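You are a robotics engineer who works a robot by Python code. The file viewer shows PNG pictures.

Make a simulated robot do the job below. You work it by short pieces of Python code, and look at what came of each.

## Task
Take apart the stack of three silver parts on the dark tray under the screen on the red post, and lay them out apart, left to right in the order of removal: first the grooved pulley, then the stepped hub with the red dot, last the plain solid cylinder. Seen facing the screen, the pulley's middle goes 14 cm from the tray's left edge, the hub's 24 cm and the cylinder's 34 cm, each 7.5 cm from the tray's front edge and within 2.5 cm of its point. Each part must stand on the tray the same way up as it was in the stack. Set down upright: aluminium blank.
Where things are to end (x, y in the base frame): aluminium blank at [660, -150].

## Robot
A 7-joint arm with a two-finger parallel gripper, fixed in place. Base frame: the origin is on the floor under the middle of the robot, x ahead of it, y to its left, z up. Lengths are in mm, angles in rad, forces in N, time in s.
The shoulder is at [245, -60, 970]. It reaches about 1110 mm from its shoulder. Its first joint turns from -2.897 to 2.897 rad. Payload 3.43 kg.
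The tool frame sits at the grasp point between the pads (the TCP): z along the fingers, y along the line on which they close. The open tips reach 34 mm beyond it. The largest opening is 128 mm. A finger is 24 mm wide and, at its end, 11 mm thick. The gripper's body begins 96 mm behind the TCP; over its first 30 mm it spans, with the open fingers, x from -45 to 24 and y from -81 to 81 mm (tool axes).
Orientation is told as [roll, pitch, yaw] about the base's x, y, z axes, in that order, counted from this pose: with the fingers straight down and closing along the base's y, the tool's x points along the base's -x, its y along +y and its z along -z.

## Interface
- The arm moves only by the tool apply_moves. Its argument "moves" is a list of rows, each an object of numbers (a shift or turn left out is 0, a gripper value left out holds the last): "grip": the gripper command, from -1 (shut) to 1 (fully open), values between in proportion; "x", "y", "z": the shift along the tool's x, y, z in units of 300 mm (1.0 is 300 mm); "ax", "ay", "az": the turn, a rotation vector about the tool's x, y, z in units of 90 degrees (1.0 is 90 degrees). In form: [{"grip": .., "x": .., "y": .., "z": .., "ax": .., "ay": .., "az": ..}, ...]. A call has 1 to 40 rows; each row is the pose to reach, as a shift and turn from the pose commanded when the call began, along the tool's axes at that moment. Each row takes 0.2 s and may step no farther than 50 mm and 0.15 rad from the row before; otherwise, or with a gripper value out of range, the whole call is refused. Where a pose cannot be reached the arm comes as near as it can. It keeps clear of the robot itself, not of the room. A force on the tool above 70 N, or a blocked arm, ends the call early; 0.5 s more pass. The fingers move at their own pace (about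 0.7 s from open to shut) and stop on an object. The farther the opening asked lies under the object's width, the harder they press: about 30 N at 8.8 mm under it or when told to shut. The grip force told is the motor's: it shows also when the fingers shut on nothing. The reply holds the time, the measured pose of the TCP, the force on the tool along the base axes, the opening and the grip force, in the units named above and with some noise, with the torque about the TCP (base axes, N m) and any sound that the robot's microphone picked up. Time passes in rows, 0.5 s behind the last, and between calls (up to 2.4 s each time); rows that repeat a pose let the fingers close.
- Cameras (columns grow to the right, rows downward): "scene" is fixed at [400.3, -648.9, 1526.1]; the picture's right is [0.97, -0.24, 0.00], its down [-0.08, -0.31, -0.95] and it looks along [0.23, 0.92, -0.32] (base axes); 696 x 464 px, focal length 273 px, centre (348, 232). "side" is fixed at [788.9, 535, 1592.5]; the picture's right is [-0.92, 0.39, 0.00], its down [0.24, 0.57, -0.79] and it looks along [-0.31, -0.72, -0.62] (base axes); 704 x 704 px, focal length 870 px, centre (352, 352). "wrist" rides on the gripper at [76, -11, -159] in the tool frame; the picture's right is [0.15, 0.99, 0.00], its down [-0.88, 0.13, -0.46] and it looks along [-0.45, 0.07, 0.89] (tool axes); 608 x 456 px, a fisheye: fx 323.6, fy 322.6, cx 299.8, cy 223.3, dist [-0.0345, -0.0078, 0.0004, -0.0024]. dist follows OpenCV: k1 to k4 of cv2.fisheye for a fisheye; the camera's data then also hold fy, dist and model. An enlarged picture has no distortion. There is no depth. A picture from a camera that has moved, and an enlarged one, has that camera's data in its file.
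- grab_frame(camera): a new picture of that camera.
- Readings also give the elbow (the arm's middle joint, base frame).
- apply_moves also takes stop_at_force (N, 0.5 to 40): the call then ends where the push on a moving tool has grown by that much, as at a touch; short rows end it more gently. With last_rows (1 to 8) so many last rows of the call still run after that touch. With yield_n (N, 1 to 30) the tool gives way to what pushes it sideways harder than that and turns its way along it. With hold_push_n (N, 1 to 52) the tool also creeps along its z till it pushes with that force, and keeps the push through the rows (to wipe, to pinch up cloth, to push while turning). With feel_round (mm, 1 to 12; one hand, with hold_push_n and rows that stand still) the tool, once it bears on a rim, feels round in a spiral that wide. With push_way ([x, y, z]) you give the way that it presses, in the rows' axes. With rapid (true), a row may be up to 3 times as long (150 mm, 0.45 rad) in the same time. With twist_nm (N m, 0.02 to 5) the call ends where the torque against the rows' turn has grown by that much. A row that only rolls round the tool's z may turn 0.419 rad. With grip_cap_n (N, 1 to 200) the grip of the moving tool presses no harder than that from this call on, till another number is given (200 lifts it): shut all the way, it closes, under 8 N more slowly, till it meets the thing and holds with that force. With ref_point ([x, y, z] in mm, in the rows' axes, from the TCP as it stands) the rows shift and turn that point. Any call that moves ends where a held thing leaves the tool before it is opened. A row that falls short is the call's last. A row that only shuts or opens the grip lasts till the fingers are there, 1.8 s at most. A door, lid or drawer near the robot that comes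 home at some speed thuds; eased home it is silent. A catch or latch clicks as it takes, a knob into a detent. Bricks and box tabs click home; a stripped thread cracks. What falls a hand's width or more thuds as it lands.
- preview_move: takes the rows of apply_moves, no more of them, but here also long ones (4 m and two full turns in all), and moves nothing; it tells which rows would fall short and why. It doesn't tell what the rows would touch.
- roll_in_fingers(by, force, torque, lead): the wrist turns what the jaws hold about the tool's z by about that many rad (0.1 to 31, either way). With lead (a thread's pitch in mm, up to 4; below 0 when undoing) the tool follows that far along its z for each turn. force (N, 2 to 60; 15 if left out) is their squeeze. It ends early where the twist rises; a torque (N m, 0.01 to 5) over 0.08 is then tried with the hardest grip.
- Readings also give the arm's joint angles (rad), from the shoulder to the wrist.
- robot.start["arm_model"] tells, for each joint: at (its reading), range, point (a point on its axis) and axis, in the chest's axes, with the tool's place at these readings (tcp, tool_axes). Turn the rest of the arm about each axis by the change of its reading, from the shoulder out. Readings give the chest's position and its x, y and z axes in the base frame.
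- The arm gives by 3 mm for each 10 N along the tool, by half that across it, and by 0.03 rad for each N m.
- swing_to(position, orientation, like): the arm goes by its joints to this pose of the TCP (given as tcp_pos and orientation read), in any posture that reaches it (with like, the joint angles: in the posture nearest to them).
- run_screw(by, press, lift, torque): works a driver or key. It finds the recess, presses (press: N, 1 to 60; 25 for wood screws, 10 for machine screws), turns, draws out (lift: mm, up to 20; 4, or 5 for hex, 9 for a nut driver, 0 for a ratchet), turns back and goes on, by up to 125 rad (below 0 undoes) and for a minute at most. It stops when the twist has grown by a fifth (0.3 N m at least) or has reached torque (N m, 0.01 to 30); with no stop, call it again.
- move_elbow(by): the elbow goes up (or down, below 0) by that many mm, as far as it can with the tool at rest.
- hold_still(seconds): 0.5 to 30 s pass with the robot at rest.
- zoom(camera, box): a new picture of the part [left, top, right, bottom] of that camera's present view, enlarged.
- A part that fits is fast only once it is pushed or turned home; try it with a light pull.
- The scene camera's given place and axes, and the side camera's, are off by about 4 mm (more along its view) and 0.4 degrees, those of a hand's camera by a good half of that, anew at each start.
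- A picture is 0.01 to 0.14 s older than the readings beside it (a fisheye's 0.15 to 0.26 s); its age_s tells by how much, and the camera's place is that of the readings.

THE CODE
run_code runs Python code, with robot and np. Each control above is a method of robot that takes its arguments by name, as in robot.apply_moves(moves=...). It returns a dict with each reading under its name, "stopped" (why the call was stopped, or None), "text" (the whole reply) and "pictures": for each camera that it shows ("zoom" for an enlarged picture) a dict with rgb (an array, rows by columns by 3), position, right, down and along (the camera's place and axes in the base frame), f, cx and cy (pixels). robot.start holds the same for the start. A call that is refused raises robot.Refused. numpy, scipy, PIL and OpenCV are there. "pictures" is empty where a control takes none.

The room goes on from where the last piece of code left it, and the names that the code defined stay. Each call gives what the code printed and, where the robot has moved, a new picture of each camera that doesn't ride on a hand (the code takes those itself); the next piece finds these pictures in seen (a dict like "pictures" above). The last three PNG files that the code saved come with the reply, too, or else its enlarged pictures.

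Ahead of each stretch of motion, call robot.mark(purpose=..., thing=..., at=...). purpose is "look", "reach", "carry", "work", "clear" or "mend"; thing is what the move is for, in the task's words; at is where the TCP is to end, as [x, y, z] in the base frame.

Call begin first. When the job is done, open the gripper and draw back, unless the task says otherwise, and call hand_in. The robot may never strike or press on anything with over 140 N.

Request:
begin()

```text
The code runs in /workdir/runs/start0.
t: 0.0
tcp_pos: [439.8, -268.7, 1270.4]
orientation: [0.0, 0.001, 0.0]
contact_force: [-0.3, 0.5, 0.8]
moment: [0.0, -0.01, -0.02]
gripper_width: 128.0
finger_force: 0.1
joint angles: [0.754, -0.353, -0.101, 1.737, -0.138, 1.749, -0.712]
elbow: [158.1, 16.7, 1410.8]
chest position: [257.7, -0.2, 967.0]
chest axes: [[0.9999, -0.0003, -0.0136], [0.0003, 1.0, 0.0], [0.0136, 0.0, 0.9999]]
at 0 s; pictures: scene, side
```

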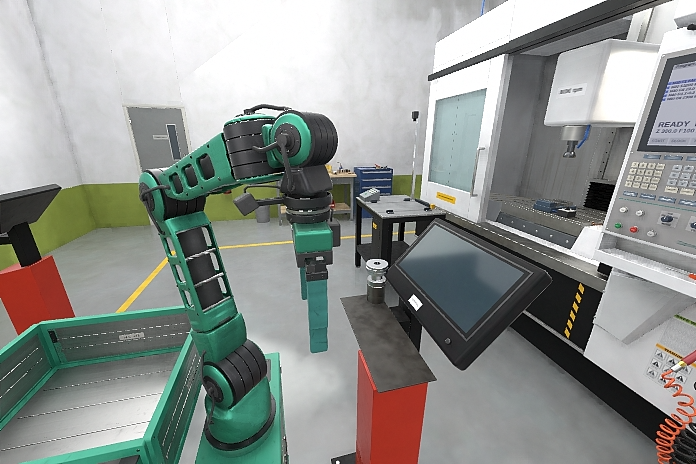

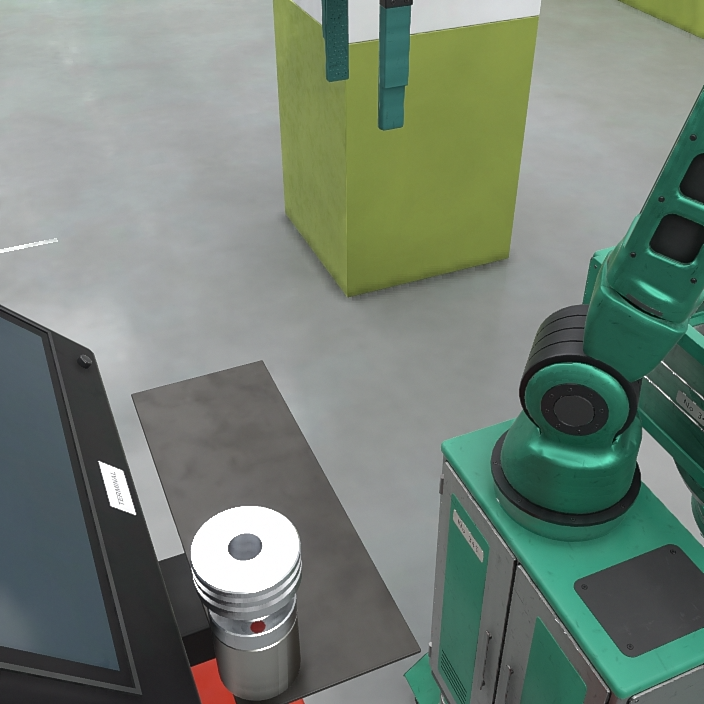

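```python
from PIL import Image
import json
s=robot.start
print({k:v for k,v in s.items() if k not in('pictures',)})
for k,p in s['pictures'].items(): print(k,{a:b for a,b in p.items() if a!='rgb'})
def save(p,n): Image.fromarray(np.asarray(p['rgb']).astype('uint8')).save(n)
z1=robot.zoom(camera='scene',box=[320,240,450,400])['pictures']['zoom']; save(z1,'z1.png')
z2=robot.zoom(camera='side',box=[140,480,364,704])['pictures']['zoom']; save(z2,'z2.png')
w=robot.grab_frame(camera='wrist')['pictures']['wrist']; save(w,'w.png')
for p in (z1,z2,w): print(p['rgb'].shape,{a:b for a,b in p.items() if a!='rgb'})
```

```text
{'stopped': None, 'text': 't: 0.0\ntcp_pos: [439.8, -268.7, 1270.4]\norientation: [0.0, 0.001, 0.0]\ncontact_force: [-0.3, 0.5, 0.8]\nmoment: [0.0, -0.01, -0.02]\ngripper_width: 128.0\nfinger_force: 0.1\njoint angles: [0.754, -0.353, -0.101, 1.737, -0.138, 1.749, -0.712]\nelbow: [158.1, 16.7, 1410.8]\nchest position: [257.7, -0.2, 967.0]\nchest axes: [[0.9999, -0.0003, -0.0136], [0.0003, 1.0, 0.0], [0.0136, 0.0, 0.9999]]', 't': 0.0, 'tcp_pos': [439.8, -268.7, 1270.4], 'orientation': [0.0, 0.001, 0.0], 'contact_force': [-0.3, 0.5, 0.8], 'moment': [0.0, -0.01, -0.02], 'gripper_width': 128.0, 'finger_force': 0.1, 'joint angles': [0.754, -0.353, -0.101, 1.737, -0.138, 1.749, -0.712], 'elbow': [158.1, 16.7, 1410.8], 'chest position': [257.7, -0.2, 967.0], 'chest axes': [[0.9999, -0.0003, -0.0136], [0.0003, 1.0, 0.0], [0.0136, 0.0, 0.9999]], 'arm_model': {'at': [0.75346, -0.35256, -0.10088, 1.73713, -0.1384, 1.7483, -0.71227], 'range': [[-2.86234, 2.86234], [-1.46608, 2.05949], [-2.56563, 2.56563], [0.03491, 2.56563], [-1.46608, 1.46608], [-2.00713, 2.00713], [-3.00197, 3.00197]], 'point': [[-11.2, -60.0, -146.5], [-13.3, -60.0, 3.5], [-49.4, -27.7, 131.3], [-108.7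, 18.2, 444.2], [89.0, -212.8, 545.9], [152.9, -268.3, 562.8], [154.8, -268.2, 492.8]], 'axis': [[0.0136, 0.0, -0.9999], [0.6841, 0.7294, 0.0093], [-0.2646, 0.2363, 0.935], [0.749, 0.661, 0.045], [0.1604, -0.115, -0.9803], [0.6532, 0.7569, 0.018], [0.0271, 0.0004, -0.9996]], 'slides': [False, False, False, False, False, False, False], 'tcp': [159.7, -268.2, 311.9], 'tool_axes': [[-0.9996, -0.0001, -0.0271], [-0.0001, 1.0, 0.0004], [0.0271, 0.0004, -0.9996]]}}
scene {'position': array([ 400.3, -648.9, 1526.1]), 'right': array([ 0.9705, -0.2409,  0.    ]), 'down': array([-0.0767, -0.3088, -0.948 ]), 'along': array([ 0.2284,  0.9201, -0.3182]), 'f': 273.1, 'cx': 348.0, 'cy': 232.0, 'age_s': 0.108}
wrist {'position': array([ 363.6, -278.7, 1430.2]), 'right': array([-1.475e-01,  9.890e-01, -4.000e-04]), 'down': array([0.8801, 0.1315, 0.4562]), 'along': array([ 0.4512,  0.067 , -0.8899]), 'f': 323.6, 'cx': 299.8, 'cy': 223.3, 'fy': 322.6, 'dist': array([-0.0345, -0.0078,  0.0004, -0.0024]), 'model': 'fisheye', 'age_s': 0.167}
side {'position': array([ 788.9,  535. , 1592.5]), 'right': array([-0.9214,  0.3887,  0.    ]), 'down': array([ 0.2401,  0.5691, -0.7864]), 'along': array([-0.3057, -0.7246, -0.6177]), 'f': 870.1, 'cx': 352.0, 'cy': 352.0, 'age_s': 0.088}
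(464, 696, 3) {'position': array([ 400.3, -648.9, 1526.1]), 'right': array([ 0.9705, -0.2409,  0.    ]), 'down': array([-0.0767, -0.3088, -0.948 ]), 'along': array([ 0.2284,  0.9201, -0.3182]), 'f': 792.1, 'cx': 240.7, 'cy': -23.2, 'age_s': 0.108}
(704, 704, 3) {'position': array([ 788.9,  535. , 1592.5]), 'right': array([-0.9214,  0.3887,  0.    ]), 'down': array([ 0.2401,  0.5691, -0.7864]), 'along': array([-0.3057, -0.7246, -0.6177]), 'f': 2734.6, 'cx': 666.3, 'cy': -402.3, 'age_s': 0.088}
(456, 608, 3) {'position': array([ 363.6, -278.7, 1430.2]), 'right': array([-1.475e-01,  9.890e-01, -4.000e-04]), 'down': array([0.8801, 0.1315, 0.4562]), 'along': array([ 0.4512,  0.067 , -0.8899]), 'f': 323.6, 'cx': 299.8, 'cy': 223.3, 'fy': 322.6, 'dist': array([-0.0345, -0.0078,  0.0004, -0.0024]), 'model': 'fisheye', 'age_s': 0.167}
at 0 s; pictures: z1.png, z2.png, w.png
```

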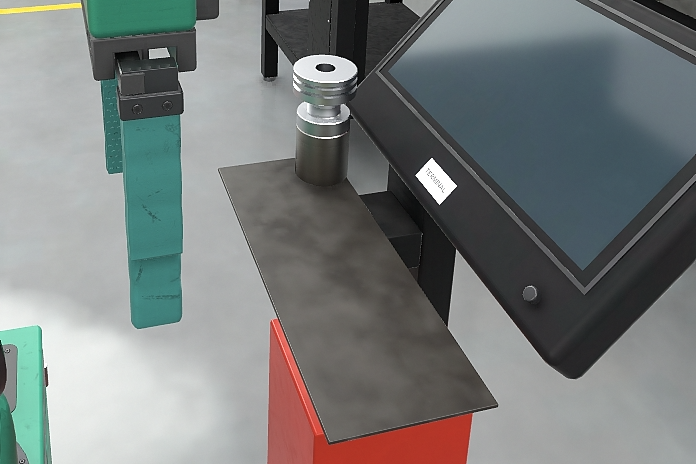

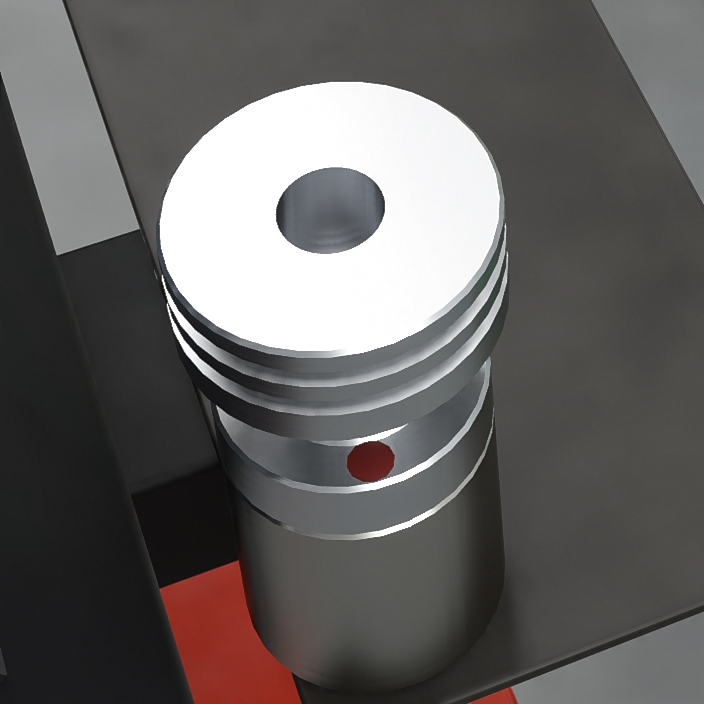

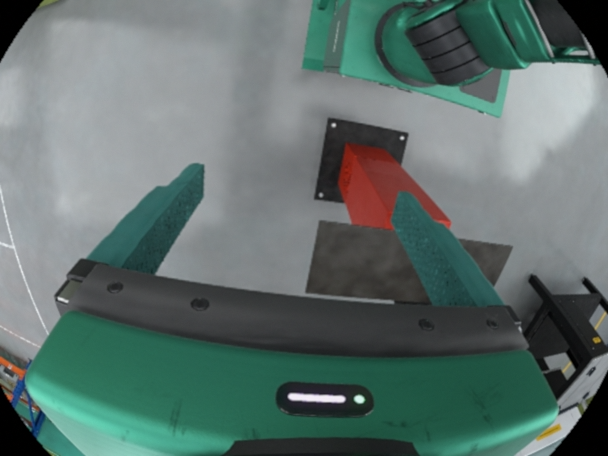

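```python
z3=robot.zoom(camera='scene',box=[340,250,424,306])['pictures']['zoom']; save(z3,'z3.png')
z4=robot.zoom(camera='side',box=[0,280,424,704])['pictures']['zoom']; save(z4,'z4.png')
z5=robot.zoom(camera='scene',box=[320,200,620,400])['pictures']['zoom']; save(z5,'z5.png')
for p in (z3,z4,z5): print(p['rgb'].shape,{a:b for a,b in p.items() if a in('f','cx','cy')})
```

```text
(464, 696, 3) {'f': 2263.0, 'cx': 66.3, 'cy': -149.1}
(704, 704, 3) {'f': 1444.7, 'cx': 584.5, 'cy': 119.5}
(464, 696, 3) {'f': 633.7, 'cx': 65.0, 'cy': 74.2}
at 0 s; pictures: z3.png, z4.png, z5.png
```

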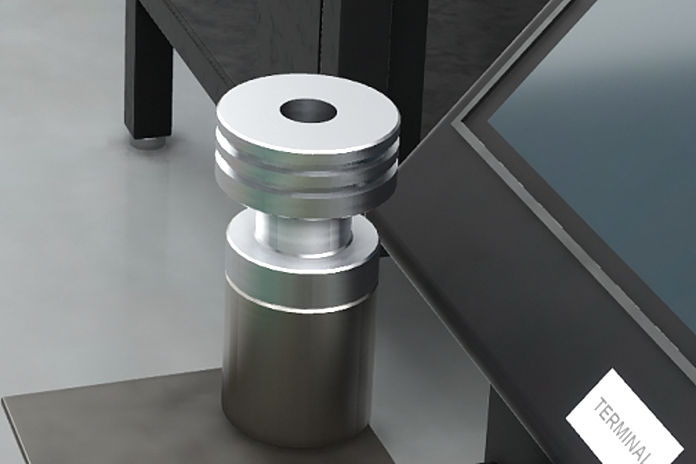

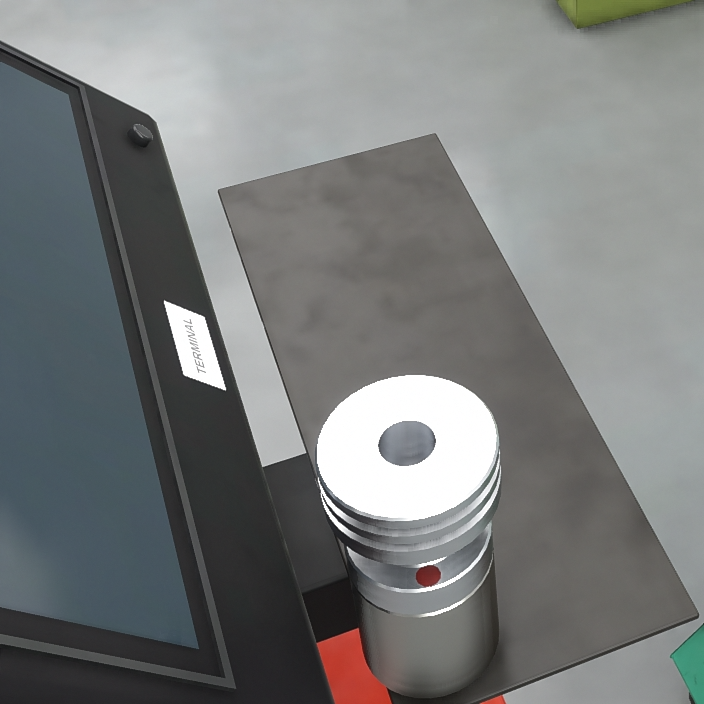

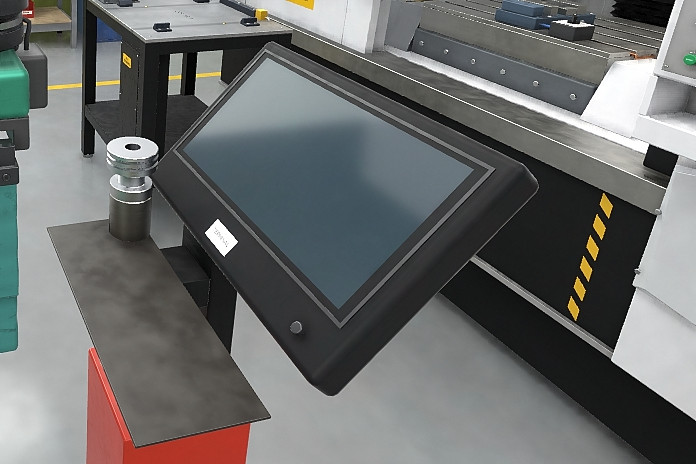

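```python
import cv2
def ray(p,u,v):
    if p.get('model')=='fisheye':
        K=np.array([[p['f'],0,p['cx']],[0,p['fy'],p['cy']],[0,0,1.]])
        x,y=cv2.fisheye.undistortPoints(np.array([[[u,v]]],float),K,np.array(p['dist'],float))[0,0]
    else:
        x=(u-p['cx'])/p['f'];y=(v-p['cy'])/p['f']
    d=np.array(p['along'])+x*np.array(p['right'])+y*np.array(p['down'])
    return np.array(p['position'],float),d/np.linalg.norm(d)
def tri(*obs):
    A=np.zeros((3,3));b=np.zeros(3);R=[ray(*o) for o in obs]
    for o,d in R:
        M=np.eye(3)-np.outer(d,d);A+=M;b+=M@o
    X=np.linalg.solve(A,b)
    return X.round(1),[round(float(np.linalg.norm(np.cross(X-o,d))),1) for o,d in R]
def onz(p,u,v,z):
    o,d=ray(p,u,v);return (o+d*(z-o[2])/d[2])
def proj(p,X):
    X=np.atleast_2d(X)-np.array(p['position'])
    c=np.stack([X@p['right'],X@p['down'],X@p['along']],1)
    if p.get('model')=='fisheye':
        K=np.array([[p['f'],0,p['cx']],[0,p['fy'],p['cy']],[0,0,1.]])
        return cv2.fisheye.projectPoints(c[None].astype(float),np.zeros(3),np.zeros(3),K,np.array(p['dist'],float))[0][0]
    return np.stack([p['cx']+p['f']*c[:,0]/c[:,2],p['cy']+p['f']*c[:,1]/c[:,2]],1)
print('front left', tri((z1,218.5,168),(z4,698,615)), tri((z1,218.5,168),(z4,698,615),(w,513,245.5)))
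print('front right',tri((z1,329,442),(z4,436,134)), tri((z1,329,442),(z4,436,134),(w,319,220.5)))
print('back right',tri((z1,497.5,405),(z4,218.5,190)),tri((z1,497.5,405),(z4,218.5,190),(w,305.5,293)))
print('pulley top',tri((z3,308,110.5),(z2,330,210)))
print('label', tri((z1,432,158),(z4,184,377)),tri((z1,416,176),(z4,226,390)),tri((z1,439,204),(z4,204,316)),tri((z1,457,185),(z4,164,301)))
print('button',tri((z1,530,294),(z4,141,133)))
print('scr corner R',tri((z1,583,271),(z4,69,96)),'L',tri((z3,487,121),(z4,198,648)))
print('bezel R',tri((z1,584,294),(z4,80,85)),'L',tri((z3,452,122),(z4,235,688)))
```

```text
front left (array([583.6, 193.7, 984.4]), [2.7, 2.7]) (array([582.2, 189. , 979.1]), [7.9, 2.3, 7.4])
front right (array([ 583.5, -205.9,  981.1]), [1.7, 1.7]) (array([ 582.7, -210.9,  980.5]), [4.9, 2.7, 5.0])
back right (array([ 731.2, -205.7,  980.7]), [1.4, 1.4]) (array([ 730.6, -209.7,  979.8]), [4.0, 2.1, 4.1])
pulley top (array([ 705.5,  156.4, 1125.7]), [2.0, 2.0])
label (array([ 782.9,   29.3, 1067.6]), [0.9, 0.9]) (array([ 765. ,   27.8, 1048.8]), [1.1, 1.1]) (array([ 764.9,  -25.9, 1049.4]), [1.4, 1.4]) (array([ 782.9,  -25.1, 1068.4]), [0.7, 0.7])
button (array([ 770. , -176.7, 1061.1]), [1.6, 1.6])
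scr corner R (array([ 804.6, -191.3, 1088.8]), [0.3, 0.3]) L (array([ 803.3,  193.4, 1092.9]), [1.5, 1.5])
bezel R (array([ 796.1, -208.2, 1082. ]), [1.9, 1.9]) L (array([ 794.1,  210.4, 1085.6]), [1.2, 1.2])
at 0 s; pictures: none, as the robot has not moved
```

```python
from scipy.optimize import least_squares
def circ(c,r,z,n=180):
    a=np.linspace(0,2*np.pi,n);return np.stack([c[0]+r*np.cos(a),c[1]+r*np.sin(a),np.full(n,z)],1)
def fitcirc(p,pts,c=None,z=None):
    # either centre known (fit r,z) or z known (fit centre,r)
    def res(v):
        if c is not None: cc,r,zz=c,v[0],v[1]
        else: cc,r,zz=v[:2],v[2],z
        return [np.linalg.norm(onz(p,u,w_,zz)[:2]-cc)-r for u,w_ in pts]
    s=least_squares(res,[33,1050] if c is not None else [705,156,33]);return s.x.round(1),np.abs(s.fun).max().round(2)
ZT=1125.7
print('side top',fitcirc(z2,[(161,232),(499,200),(345,82),(320,351),(230,116),(450,300),(200,305)],z=ZT))
print('side hole',fitcirc(z2,[(276,215),(385,205),(335,167),(325,253)],z=ZT))
print('scene top',fitcirc(z3,[(218,110),(399,116),(308,74),(308,151)],z=ZT))
cs=onz(z2,330,210,ZT)[:2]; cc=onz(z3,308,110.5,ZT)[:2]; print(cs,cc)
for n,pts in dict(pul_bot=[(215,172),(305,219),(396,182)],boss_bot=[(254,236),(303,257),(352,240)],fl_top=[(226,233),(303,273),(379,240)],fl_bot=[(226,273),(301,312),(378,281)],cyl_bot=[(222,402),(296,447),(370,412)]).items():
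    print('scene',n,fitcirc(z3,pts,c=cc))
for n,pts in dict(pul_bot=[(335,440),(185,360),(503,335)],fl_top=[(216,405),(340,491),(491,375)],fl_bot=[(345,539),(235,480),(494,425)],cyl_bot=[(375,690),(245,595),(505,580)]).items():
    print('side',n,fitcirc(z2,pts,c=cs))
z6=robot.zoom(camera='side',box=[188,495,308,615])['pictures']['zoom']; save(z6,'z6.png')
z7=robot.zoom(camera='side',box=[192,584,312,704])['pictures']['zoom']; save(z7,'z7.png')
z8=robot.zoom(camera='scene',box=[210,95,480,365])['pictures']['zoom']; save(z8,'z8.png')
```

```text
side top (array([707. , 155.6,  36.1]), np.float64(0.67))
side hole (array([707.2, 155.6,  11.7]), np.float64(0.01))
scene top (array([703.3, 156.1,  37.4]), np.float64(0.1))
[707.37794831 155.70833618] [703.45413251 156.63320662]
scene pul_bot (array([ 111.1, 1034.9]), np.float64(33.41))
scene boss_bot (array([  97.5, 1012.1]), np.float64(14.04))
scene fl_top (array([  32.1, 1067.7]), np.float64(0.46))
scene fl_bot (array([  32.2, 1049.7]), np.float64(0.05))
scene cyl_bot (array([ 32. , 985.2]), np.float64(0.53))
side pul_bot (array([  36.9, 1095.6]), np.float64(0.97))
side fl_top (array([  31.4, 1069.1]), np.float64(1.04))
side fl_bot (array([  31.7, 1051.8]), np.float64(1.1))
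side cyl_bot (array([ 31.9, 988.9]), np.float64(0.94))
at 0 s; pictures: z6.png, z7.png, z8.png
```

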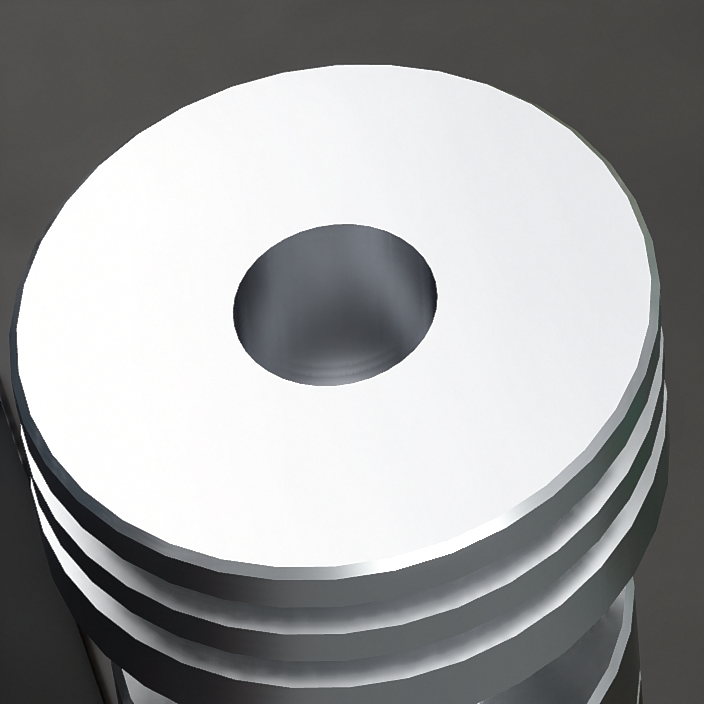

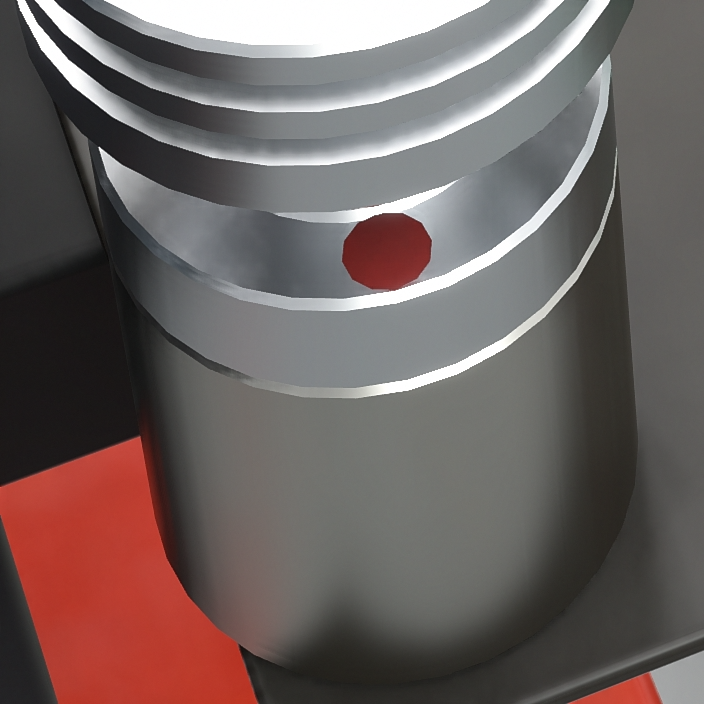

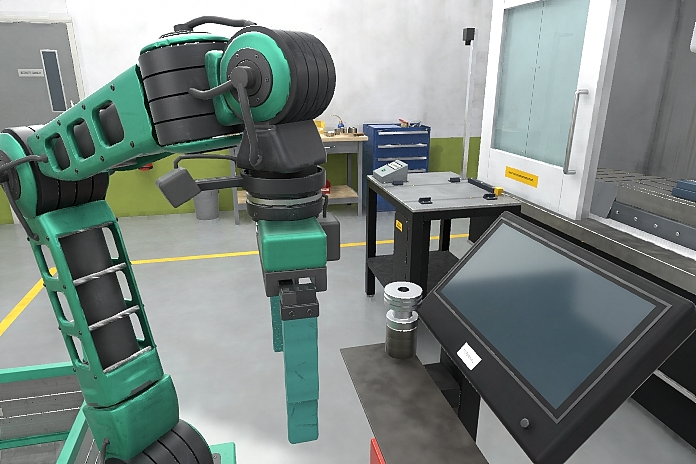

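```python
from scipy.spatial.transform import Rotation as Rot
R0=np.diag([-1.,1,-1])
cmd=np.array(robot.start['tcp_pos'],float)
def g(wd): return float(np.clip(wd/64-1,-1,1))
def rounded(P,rad):
    P=[np.array(p,float) for p in P];out=[P[0]]
    for i in range(1,len(P)-1):
        a,b,c=P[i-1],P[i],P[i+1];r=rad[i-1] if np.ndim(rad) else rad
        la,lc=np.linalg.norm(a-b),np.linalg.norm(c-b)
        ra=min(r,la*(1 if i==1 else .5));rc=min(r,lc*(1 if i==len(P)-2 else .5))
        p0=b+(a-b)/la*ra;p2=b+(c-b)/lc*rc
        for t in np.linspace(0,1,20): out.append((1-t)**2*p0+2*t*(1-t)*b+t*t*p2)
    out.append(P[-1]);return np.array(out)
def sample(P,vmax=42,acc=12,rad=40):
    C=rounded(P,rad);s=np.r_[0,np.cumsum(np.linalg.norm(np.diff(C,axis=0),axis=1))];L=s[-1]
    n=1
    while True:
        st=np.array([min(vmax,acc*(i+.7),acc*(n-i-.3)) for i in range(n)])
        if st.sum()>=L:break
        n+=1
    q=np.cumsum(st*L/st.sum())
    return np.stack([np.interp(q,s,C[:,k]) for k in range(3)],1)
def rows(pts,grips=None):
    out=[]
    for i,p in enumerate(pts):
        d=R0.T@(p-cmd)/300;r=dict(x=float(d[0]),y=float(d[1]),z=float(d[2]))
        if grips is not None and grips[i] is not None:r['grip']=float(grips[i])
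        out.append(r)
    return out
def run(pts,grips=None,**kw):
    global cmd,last
    last=robot.apply_moves(moves=rows(pts,grips),**kw)
    cmd=np.array(pts[-1],float) if not last['stopped'] else np.array(last['tcp_pos'],float)
    print(last['text']);print('stopped:',last['stopped'],'cmd',cmd);return last
pts=sample([cmd,[705,156,1250],[705,156,1195]],rad=120)
print(len(pts));print(robot.preview_move(moves=rows(pts))['text'])
print(robot.preview_move(moves=rows(np.array([[705,156,1195],[705,156,1035],[660,50,1020],[660,-50,1035],[660,-150,1035.]])))['text'])
za=robot.zoom(camera='side',box=[290,0,440,150])['pictures']['zoom']
zb=robot.zoom(camera='scene',box=[260,270,395,360])['pictures']['zoom']
def tipsXYZ(T,wd):
    return np.array([[T[0]+sx*12,T[1]+sy*(wd/2+t),T[2]-34] for sx in(-1,1) for sy in(-1,1) for t in(0,11)])
def draw(p,X,n,circles=(),sc=1):
    im=np.ascontiguousarray(p['rgb']).astype('uint8').copy()
    if sc!=1: im=cv2.resize(im,None,fx=sc,fy=sc,interpolation=cv2.INTER_CUBIC)
    if X is not None:
        for u,v in proj(p,X)*sc: cv2.circle(im,(int(round(u)),int(round(v))),2,(255,0,0),-1)
    for C in circles:
        for u,v in proj(p,C)[::3]*sc: cv2.circle(im,(int(round(u)),int(round(v))),1,(255,0,255),-1)
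    Image.fromarray(im).save(n)
draw(za,tipsXYZ(cmd,128),'a.png');draw(zb,tipsXYZ(cmd,128),'b.png');draw(w,tipsXYZ(cmd,128),'c.png',sc=2)
```

```text
16
every row is in reach
every row is in reach
at 0 s; pictures: scene, side, a.png, b.png, c.png
```

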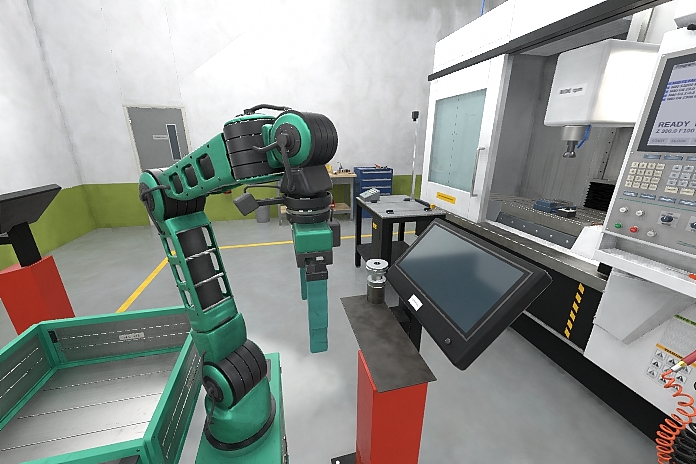

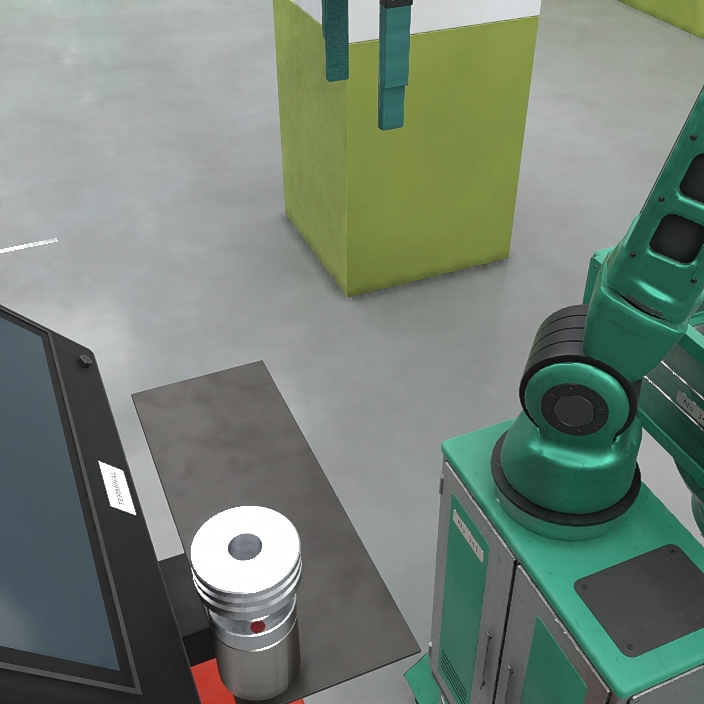

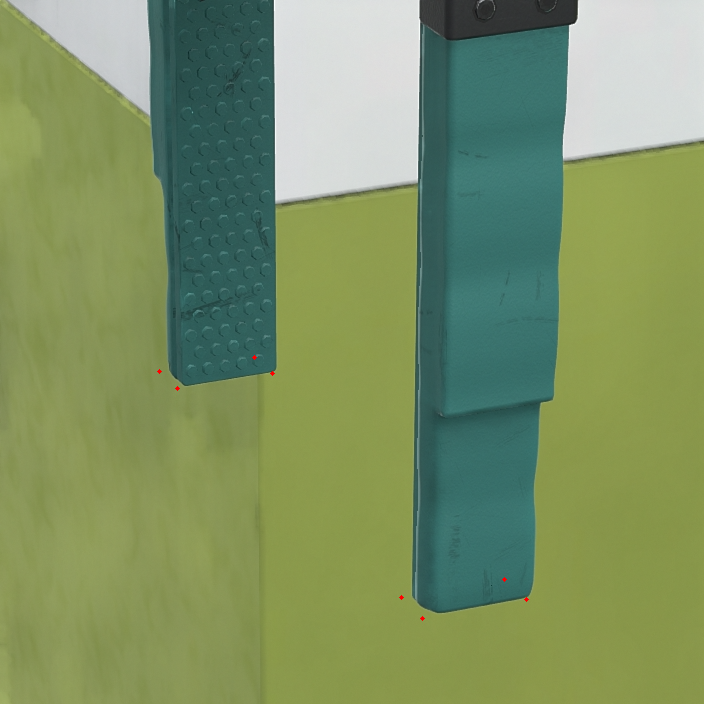

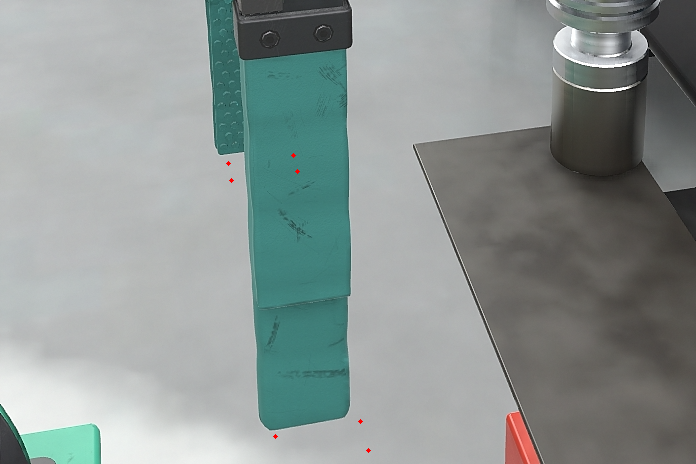

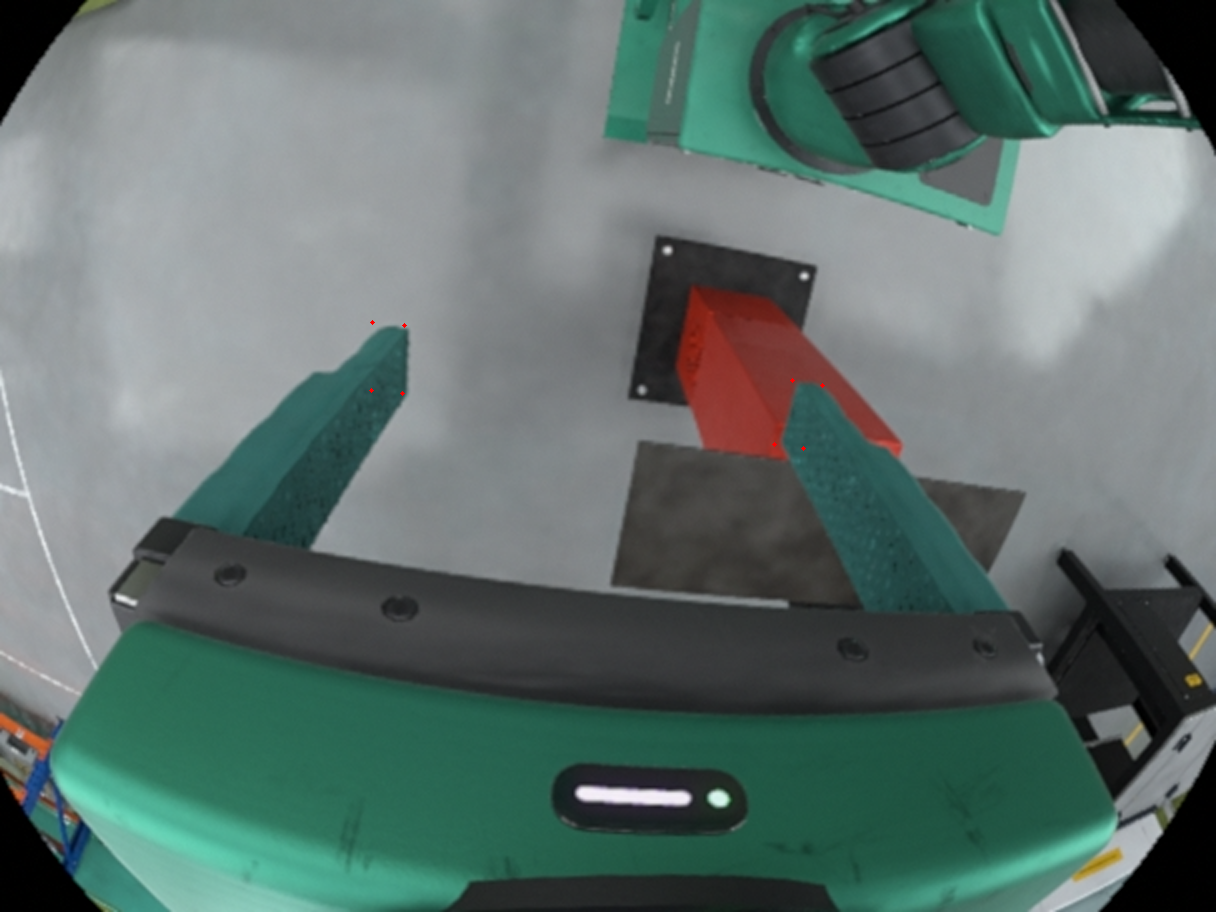

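```python
robot.mark(purpose='reach',thing='grooved pulley',at=[705,156,1135])
pts=sample([cmd,[705,156,1250],[705,156,1190]],rad=120)
run(pts,[g(x) for x in np.linspace(128,108,len(pts))])
w1=robot.grab_frame(camera='wrist')['pictures']['wrist']
za=robot.zoom(camera='side',box=[130,380,400,650])['pictures']['zoom']
zb=robot.zoom(camera='scene',box=[322,228,438,305])['pictures']['zoom']
T=np.array(last['tcp_pos']);wd=last['gripper_width']
C=[circ([705.5,156.4],37,1125.7)]
draw(za,tipsXYZ(T,wd),'a.png',C);draw(zb,tipsXYZ(T,wd),'b.png',C);draw(w1,tipsXYZ(T,wd),'c.png',C,sc=2)
```

```text
t: 4.6
tcp_pos: [703.8, 156.8, 1191.9]
orientation: [0.002, 0.001, 0.0]
contact_force: [-0.2, -0.2, -0.7]
moment: [-0.02, 0.01, 0.02]
gripper_width: 108.1
finger_force: 0.0
joint angles: [-0.489, 0.14, -0.182, 1.445, -0.763, 1.538, 1.072]
elbow: [340.9, -20.7, 1416.3]
joints allow a turn about the tool's z of: [3.84, -4.712]
chest position: [257.7, -0.2, 967.0]
chest axes: [[0.9999, -0.0002, -0.0137], [0.0002, 1.0, 0.0], [0.0137, 0.0, 0.9999]]
stopped: None cmd [ 705.  156. 1190.]
at 5 s; pictures: scene, side, a.png, b.png, c.png
```

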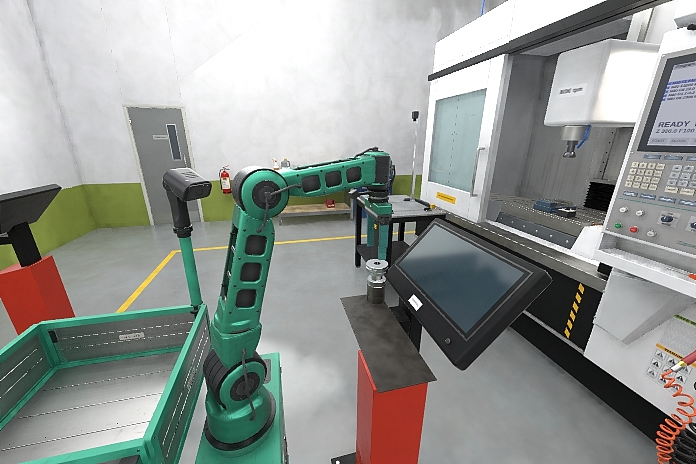

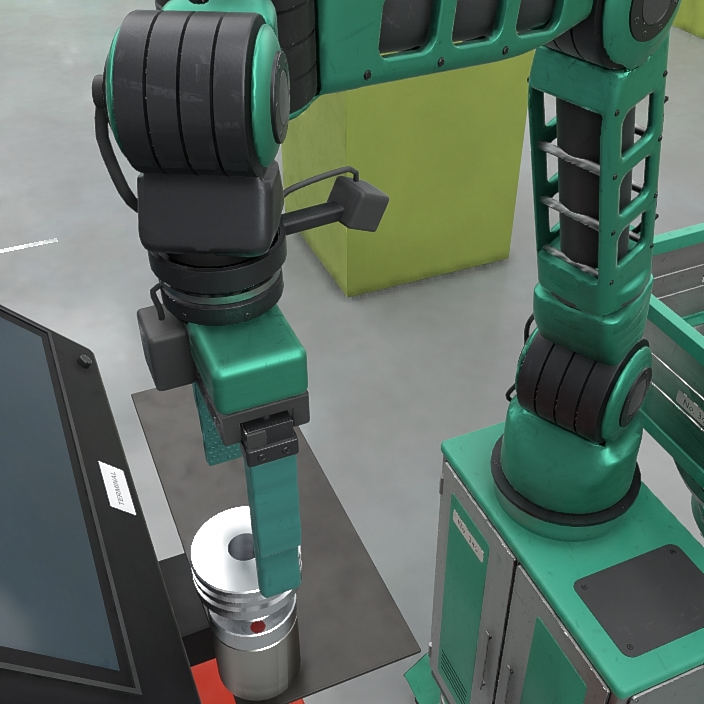

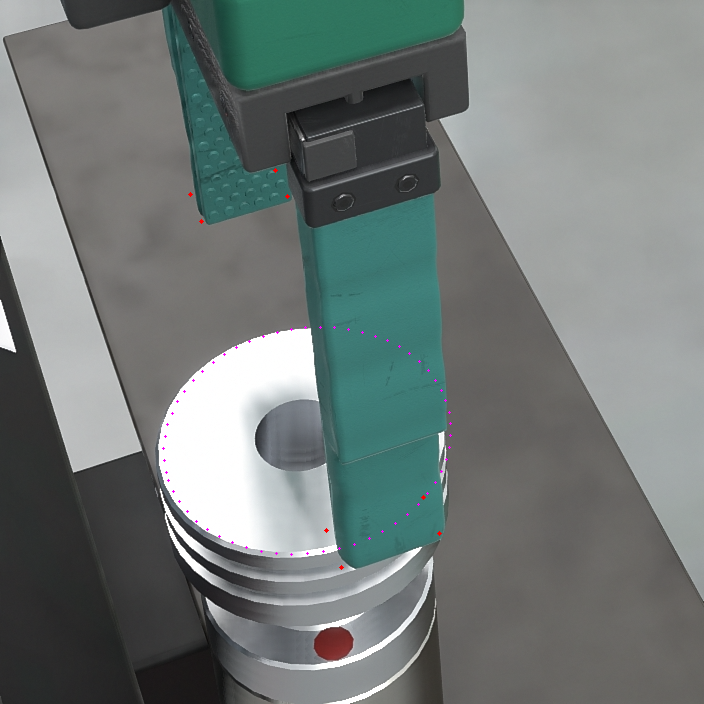

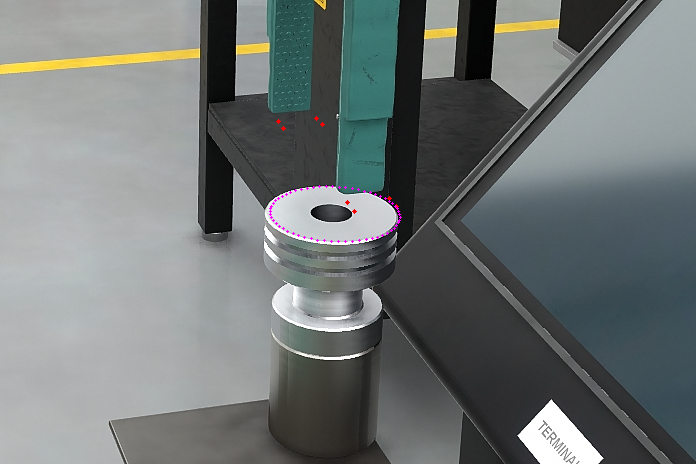

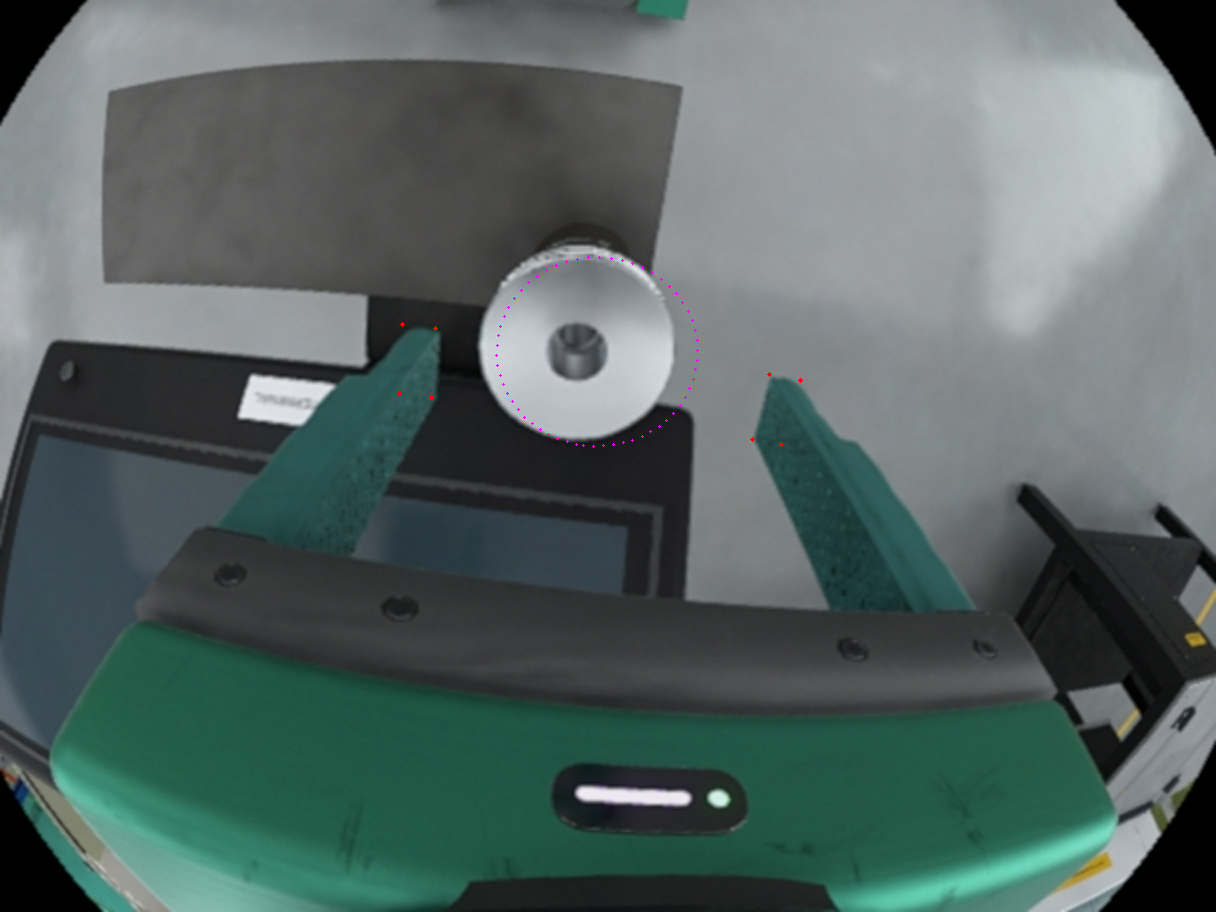

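```python
wz=robot.zoom(camera='wrist',box=[180,90,420,270])['pictures']['zoom']; save(wz,'wz.png')
print({a:b for a,b in wz.items() if a!='rgb'}, wz['rgb'].shape)
print({a:b for a,b in w1.items() if a!='rgb'})
zA,zB=za,zb
Tn=np.array(w1['position'])-(np.array(w['position'])-np.array(robot.start['tcp_pos'])); print('tcp now ~',Tn)
def adj(p,v):
    q=dict(p);Rm=Rot.from_rotvec(v[3:]).as_matrix()
    q['position']=np.array(p['position'])+v[:3]
    for k in('right','down','along'):q[k]=Rm@np.array(p[k])
    return q
free={'FL':[(0,z1,218.5,168),(1,z4,698,615),(2,w,513,245.5),(2,w1,341.2,43)],
'FR':[(0,z1,329,442),(1,z4,436,134),(2,w,319,220.5),(2,w1,54,46)],
'BR':[(0,z1,497.5,405),(1,z4,218.5,190),(2,w,305.5,292.3),(2,w1,52,141)],
'P':[(0,z3,308,110.5),(1,z2,330,210),(2,w1,288.3,175.4)],
'btn':[(0,z1,530,294),(1,z4,141,133),(2,w1,33.5,185.5)],
'l3':[(0,z1,439,204),(1,z4,204,316),(2,w1,124.5,187)],
'l4':[(0,z1,457,185),(1,z4,164,301),(2,w1,118.5,209)],
'sL':[(0,z3,487,121),(1,z4,198,648),(2,w1,313.5,263.5)]}
Tt=Tn
known=[(0,zB,290,111,Tt+[0,54,-34]),(0,zB,363.5,193.5,Tt+[0,-65,-34]),(1,zA,250,213,Tt+[0,-54,-34]),(1,zA,397,555,Tt+[0,65,-34]),
(2,w1,219.5,182,Tt+[0,-54,-34]),(2,w1,381.5,204,Tt+[0,54,-34])]
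names=list(free);X0=np.array([tri(*[o[1:] for o in free[n]])[0] for n in names])
def res(v):
    cams=v[:18].reshape(3,6);X=v[18:].reshape(-1,3);r=[]
    def e(ci,p,u,vv,P,s):
        o,d=ray(adj(p,cams[ci]),u,vv);D=P-o;return (D-d*(D@d))/s
    for n,P in zip(names,X):
        for ci,p,u,vv in free[n]: r+=list(e(ci,p,u,vv,P,1.2 if p is w else .7))
    for ci,p,u,vv,P in known:r+=list(e(ci,p,u,vv,P,.8))
    for i,k in enumerate((1,1,.55)):r+=list(cams[i,:3]/(4*k))+list(cams[i,3:]/(.007*k))
    return np.array(r)
sol=least_squares(res,np.r_[np.zeros(18),X0.ravel()],x_scale='jac');cams=sol.x[:18].reshape(3,6)
print(cams.round(4),np.abs(sol.fun).max())
for n,P in zip(names,sol.x[18:].reshape(-1,3)):print(n,P.round(1))
PT=sol.x[18:].reshape(-1,3)[3]
a3,a2=adj(z3,cams[0]),adj(z2,cams[1])
print('top',fitcirc(a2,[(161,232),(499,200),(345,82),(320,351),(230,116),(450,300),(200,305)],z=PT[2]))
for n,pts_ in dict(fl_top=[(226,233),(303,273),(379,240)],fl_bot=[(226,273),(301,312),(378,281)],cyl_bot=[(222,402),(296,447),(370,412)]).items():
    print('scene',n,fitcirc(a3,pts_,c=PT[:2]))
for n,pts_ in dict(pul_bot=[(335,440),(185,360),(503,335)],fl_top=[(216,405),(340,491),(491,375)],fl_bot=[(345,539),(235,480),(494,425)],cyl_bot=[(375,690),(245,595),(505,580)]).items():
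    print('side',n,fitcirc(a2,pts_,c=PT[:2]))
```

```text
{'position': array([ 628.6,  145.2, 1349.8]), 'right': array([-0.1475,  0.9891,  0.0033]), 'down': array([0.88  , 0.1297, 0.457 ]), 'along': array([ 0.4515,  0.0702, -0.8895]), 'f': 723.1, 'cx': 303.2, 'cy': 417.6, 'age_s': 0.188} (608, 608, 3)
{'position': array([ 628.6,  145.2, 1349.8]), 'right': array([-0.1475,  0.9891,  0.0033]), 'down': array([0.88  , 0.1297, 0.457 ]), 'along': array([ 0.4515,  0.0702, -0.8895]), 'f': 323.6, 'cx': 299.8, 'cy': 223.3, 'fy': 322.6, 'dist': array([-0.0345, -0.0078,  0.0004, -0.0024]), 'model': 'fisheye', 'age_s': 0.188}
tcp now ~ [ 704.8  155.2 1190. ]
[[ 1.9460e+00 -6.9798e+00 -8.2900e-02 -1.0000e-02 -1.1000e-03 -2.8000e-03]
 [-3.4830e-01 -2.6468e+00  1.6800e-02 -1.0000e-04 -6.3000e-03 -4.0000e-04]
 [-3.4300e-01 -2.8495e+00  1.4420e+00  1.9000e-03 -1.5000e-03 -3.8000e-03]] 1.744943689220255
FL [586.5 185.3 973.7]
FR [ 586.8 -216.5  974. ]
BR [ 735.1 -216.7  973.9]
P [ 708.4  146.3 1117. ]
btn [ 773.4 -188.1 1055.3]
l3 [ 768.3  -37.3 1042.1]
l4 [ 786.6  -36.7 1061.5]
sL [ 807.7  183.5 1083.5]
top (array([708. , 146.2,  36.7]), np.float64(0.74))
scene fl_top (array([  32.2, 1059.1]), np.float64(0.03))
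scene fl_bot (array([  32.3, 1041. ]), np.float64(0.51))
scene cyl_bot (array([ 32.1, 976. ]), np.float64(0.35))
side pul_bot (array([  37.6, 1086.3]), np.float64(0.86))
side fl_top (array([  32. , 1059.3]), np.float64(0.72))
side fl_bot (array([  32.1, 1041.1]), np.float64(0.67))
side cyl_bot (array([ 32.7, 978. ]), np.float64(0.06))
at 5 s; pictures: wz.png
```

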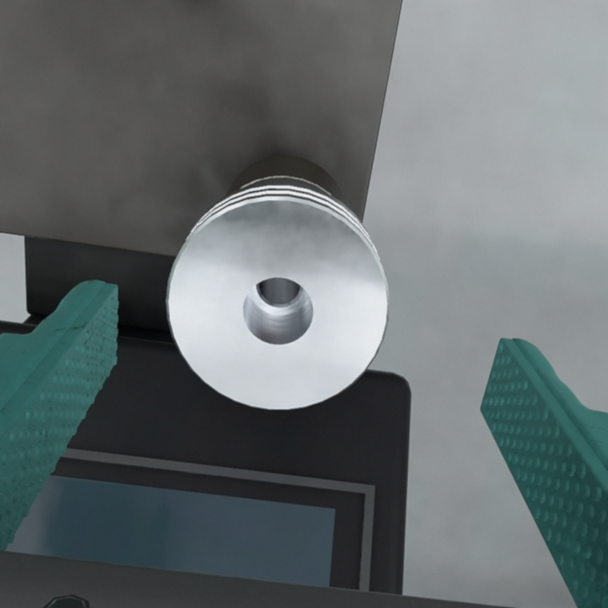

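```python
SX,SY=708,147
robot.mark(purpose='reach',thing='grooved pulley',at=[SX,SY,1125])
pts=list(sample([cmd,[SX,SY,1160],[SX,SY,1125]],vmax=25,acc=10,rad=20))
run(pts+[pts[-1]],[None]*len(pts)+[-1])
def look(sb=[130,434,400,704],cb=[322,238,438,315]):
    global za,zb,wz
    za=robot.zoom(camera='side',box=sb)['pictures']['zoom'];save(za,'a.png')
    zb=robot.zoom(camera='scene',box=cb)['pictures']['zoom'];save(zb,'b.png')
    r=robot.grab_frame(camera='wrist');wz=r['pictures']['wrist'];draw(wz,None,'c.png',sc=2);print(r['text'])
look()
```

```text
t: 8.1
tcp_pos: [706.8, 147.4, 1125.7]
orientation: [0.004, 0.009, -0.002]
contact_force: [0.0, 0.1, -3.5]
moment: [-0.03, 0.01, -0.03]
gripper_width: 74.9
finger_force: 29.7
joint angles: [-1.059, 0.159, -0.833, 1.632, -0.609, 1.36, 0.833]
elbow: [321.2, 12.1, 1416.4]
joints allow a turn about the tool's z of: [3.491, -4.363]
chest position: [257.8, -0.1, 966.9]
chest axes: [[0.9999, -0.0002, -0.0138], [0.0002, 1.0, 0.0], [0.0138, 0.0, 0.9999]]
stopped: None cmd [ 708.  147. 1125.]
taken
at 8 s; pictures: scene, side, a.png, b.png, c.png
```

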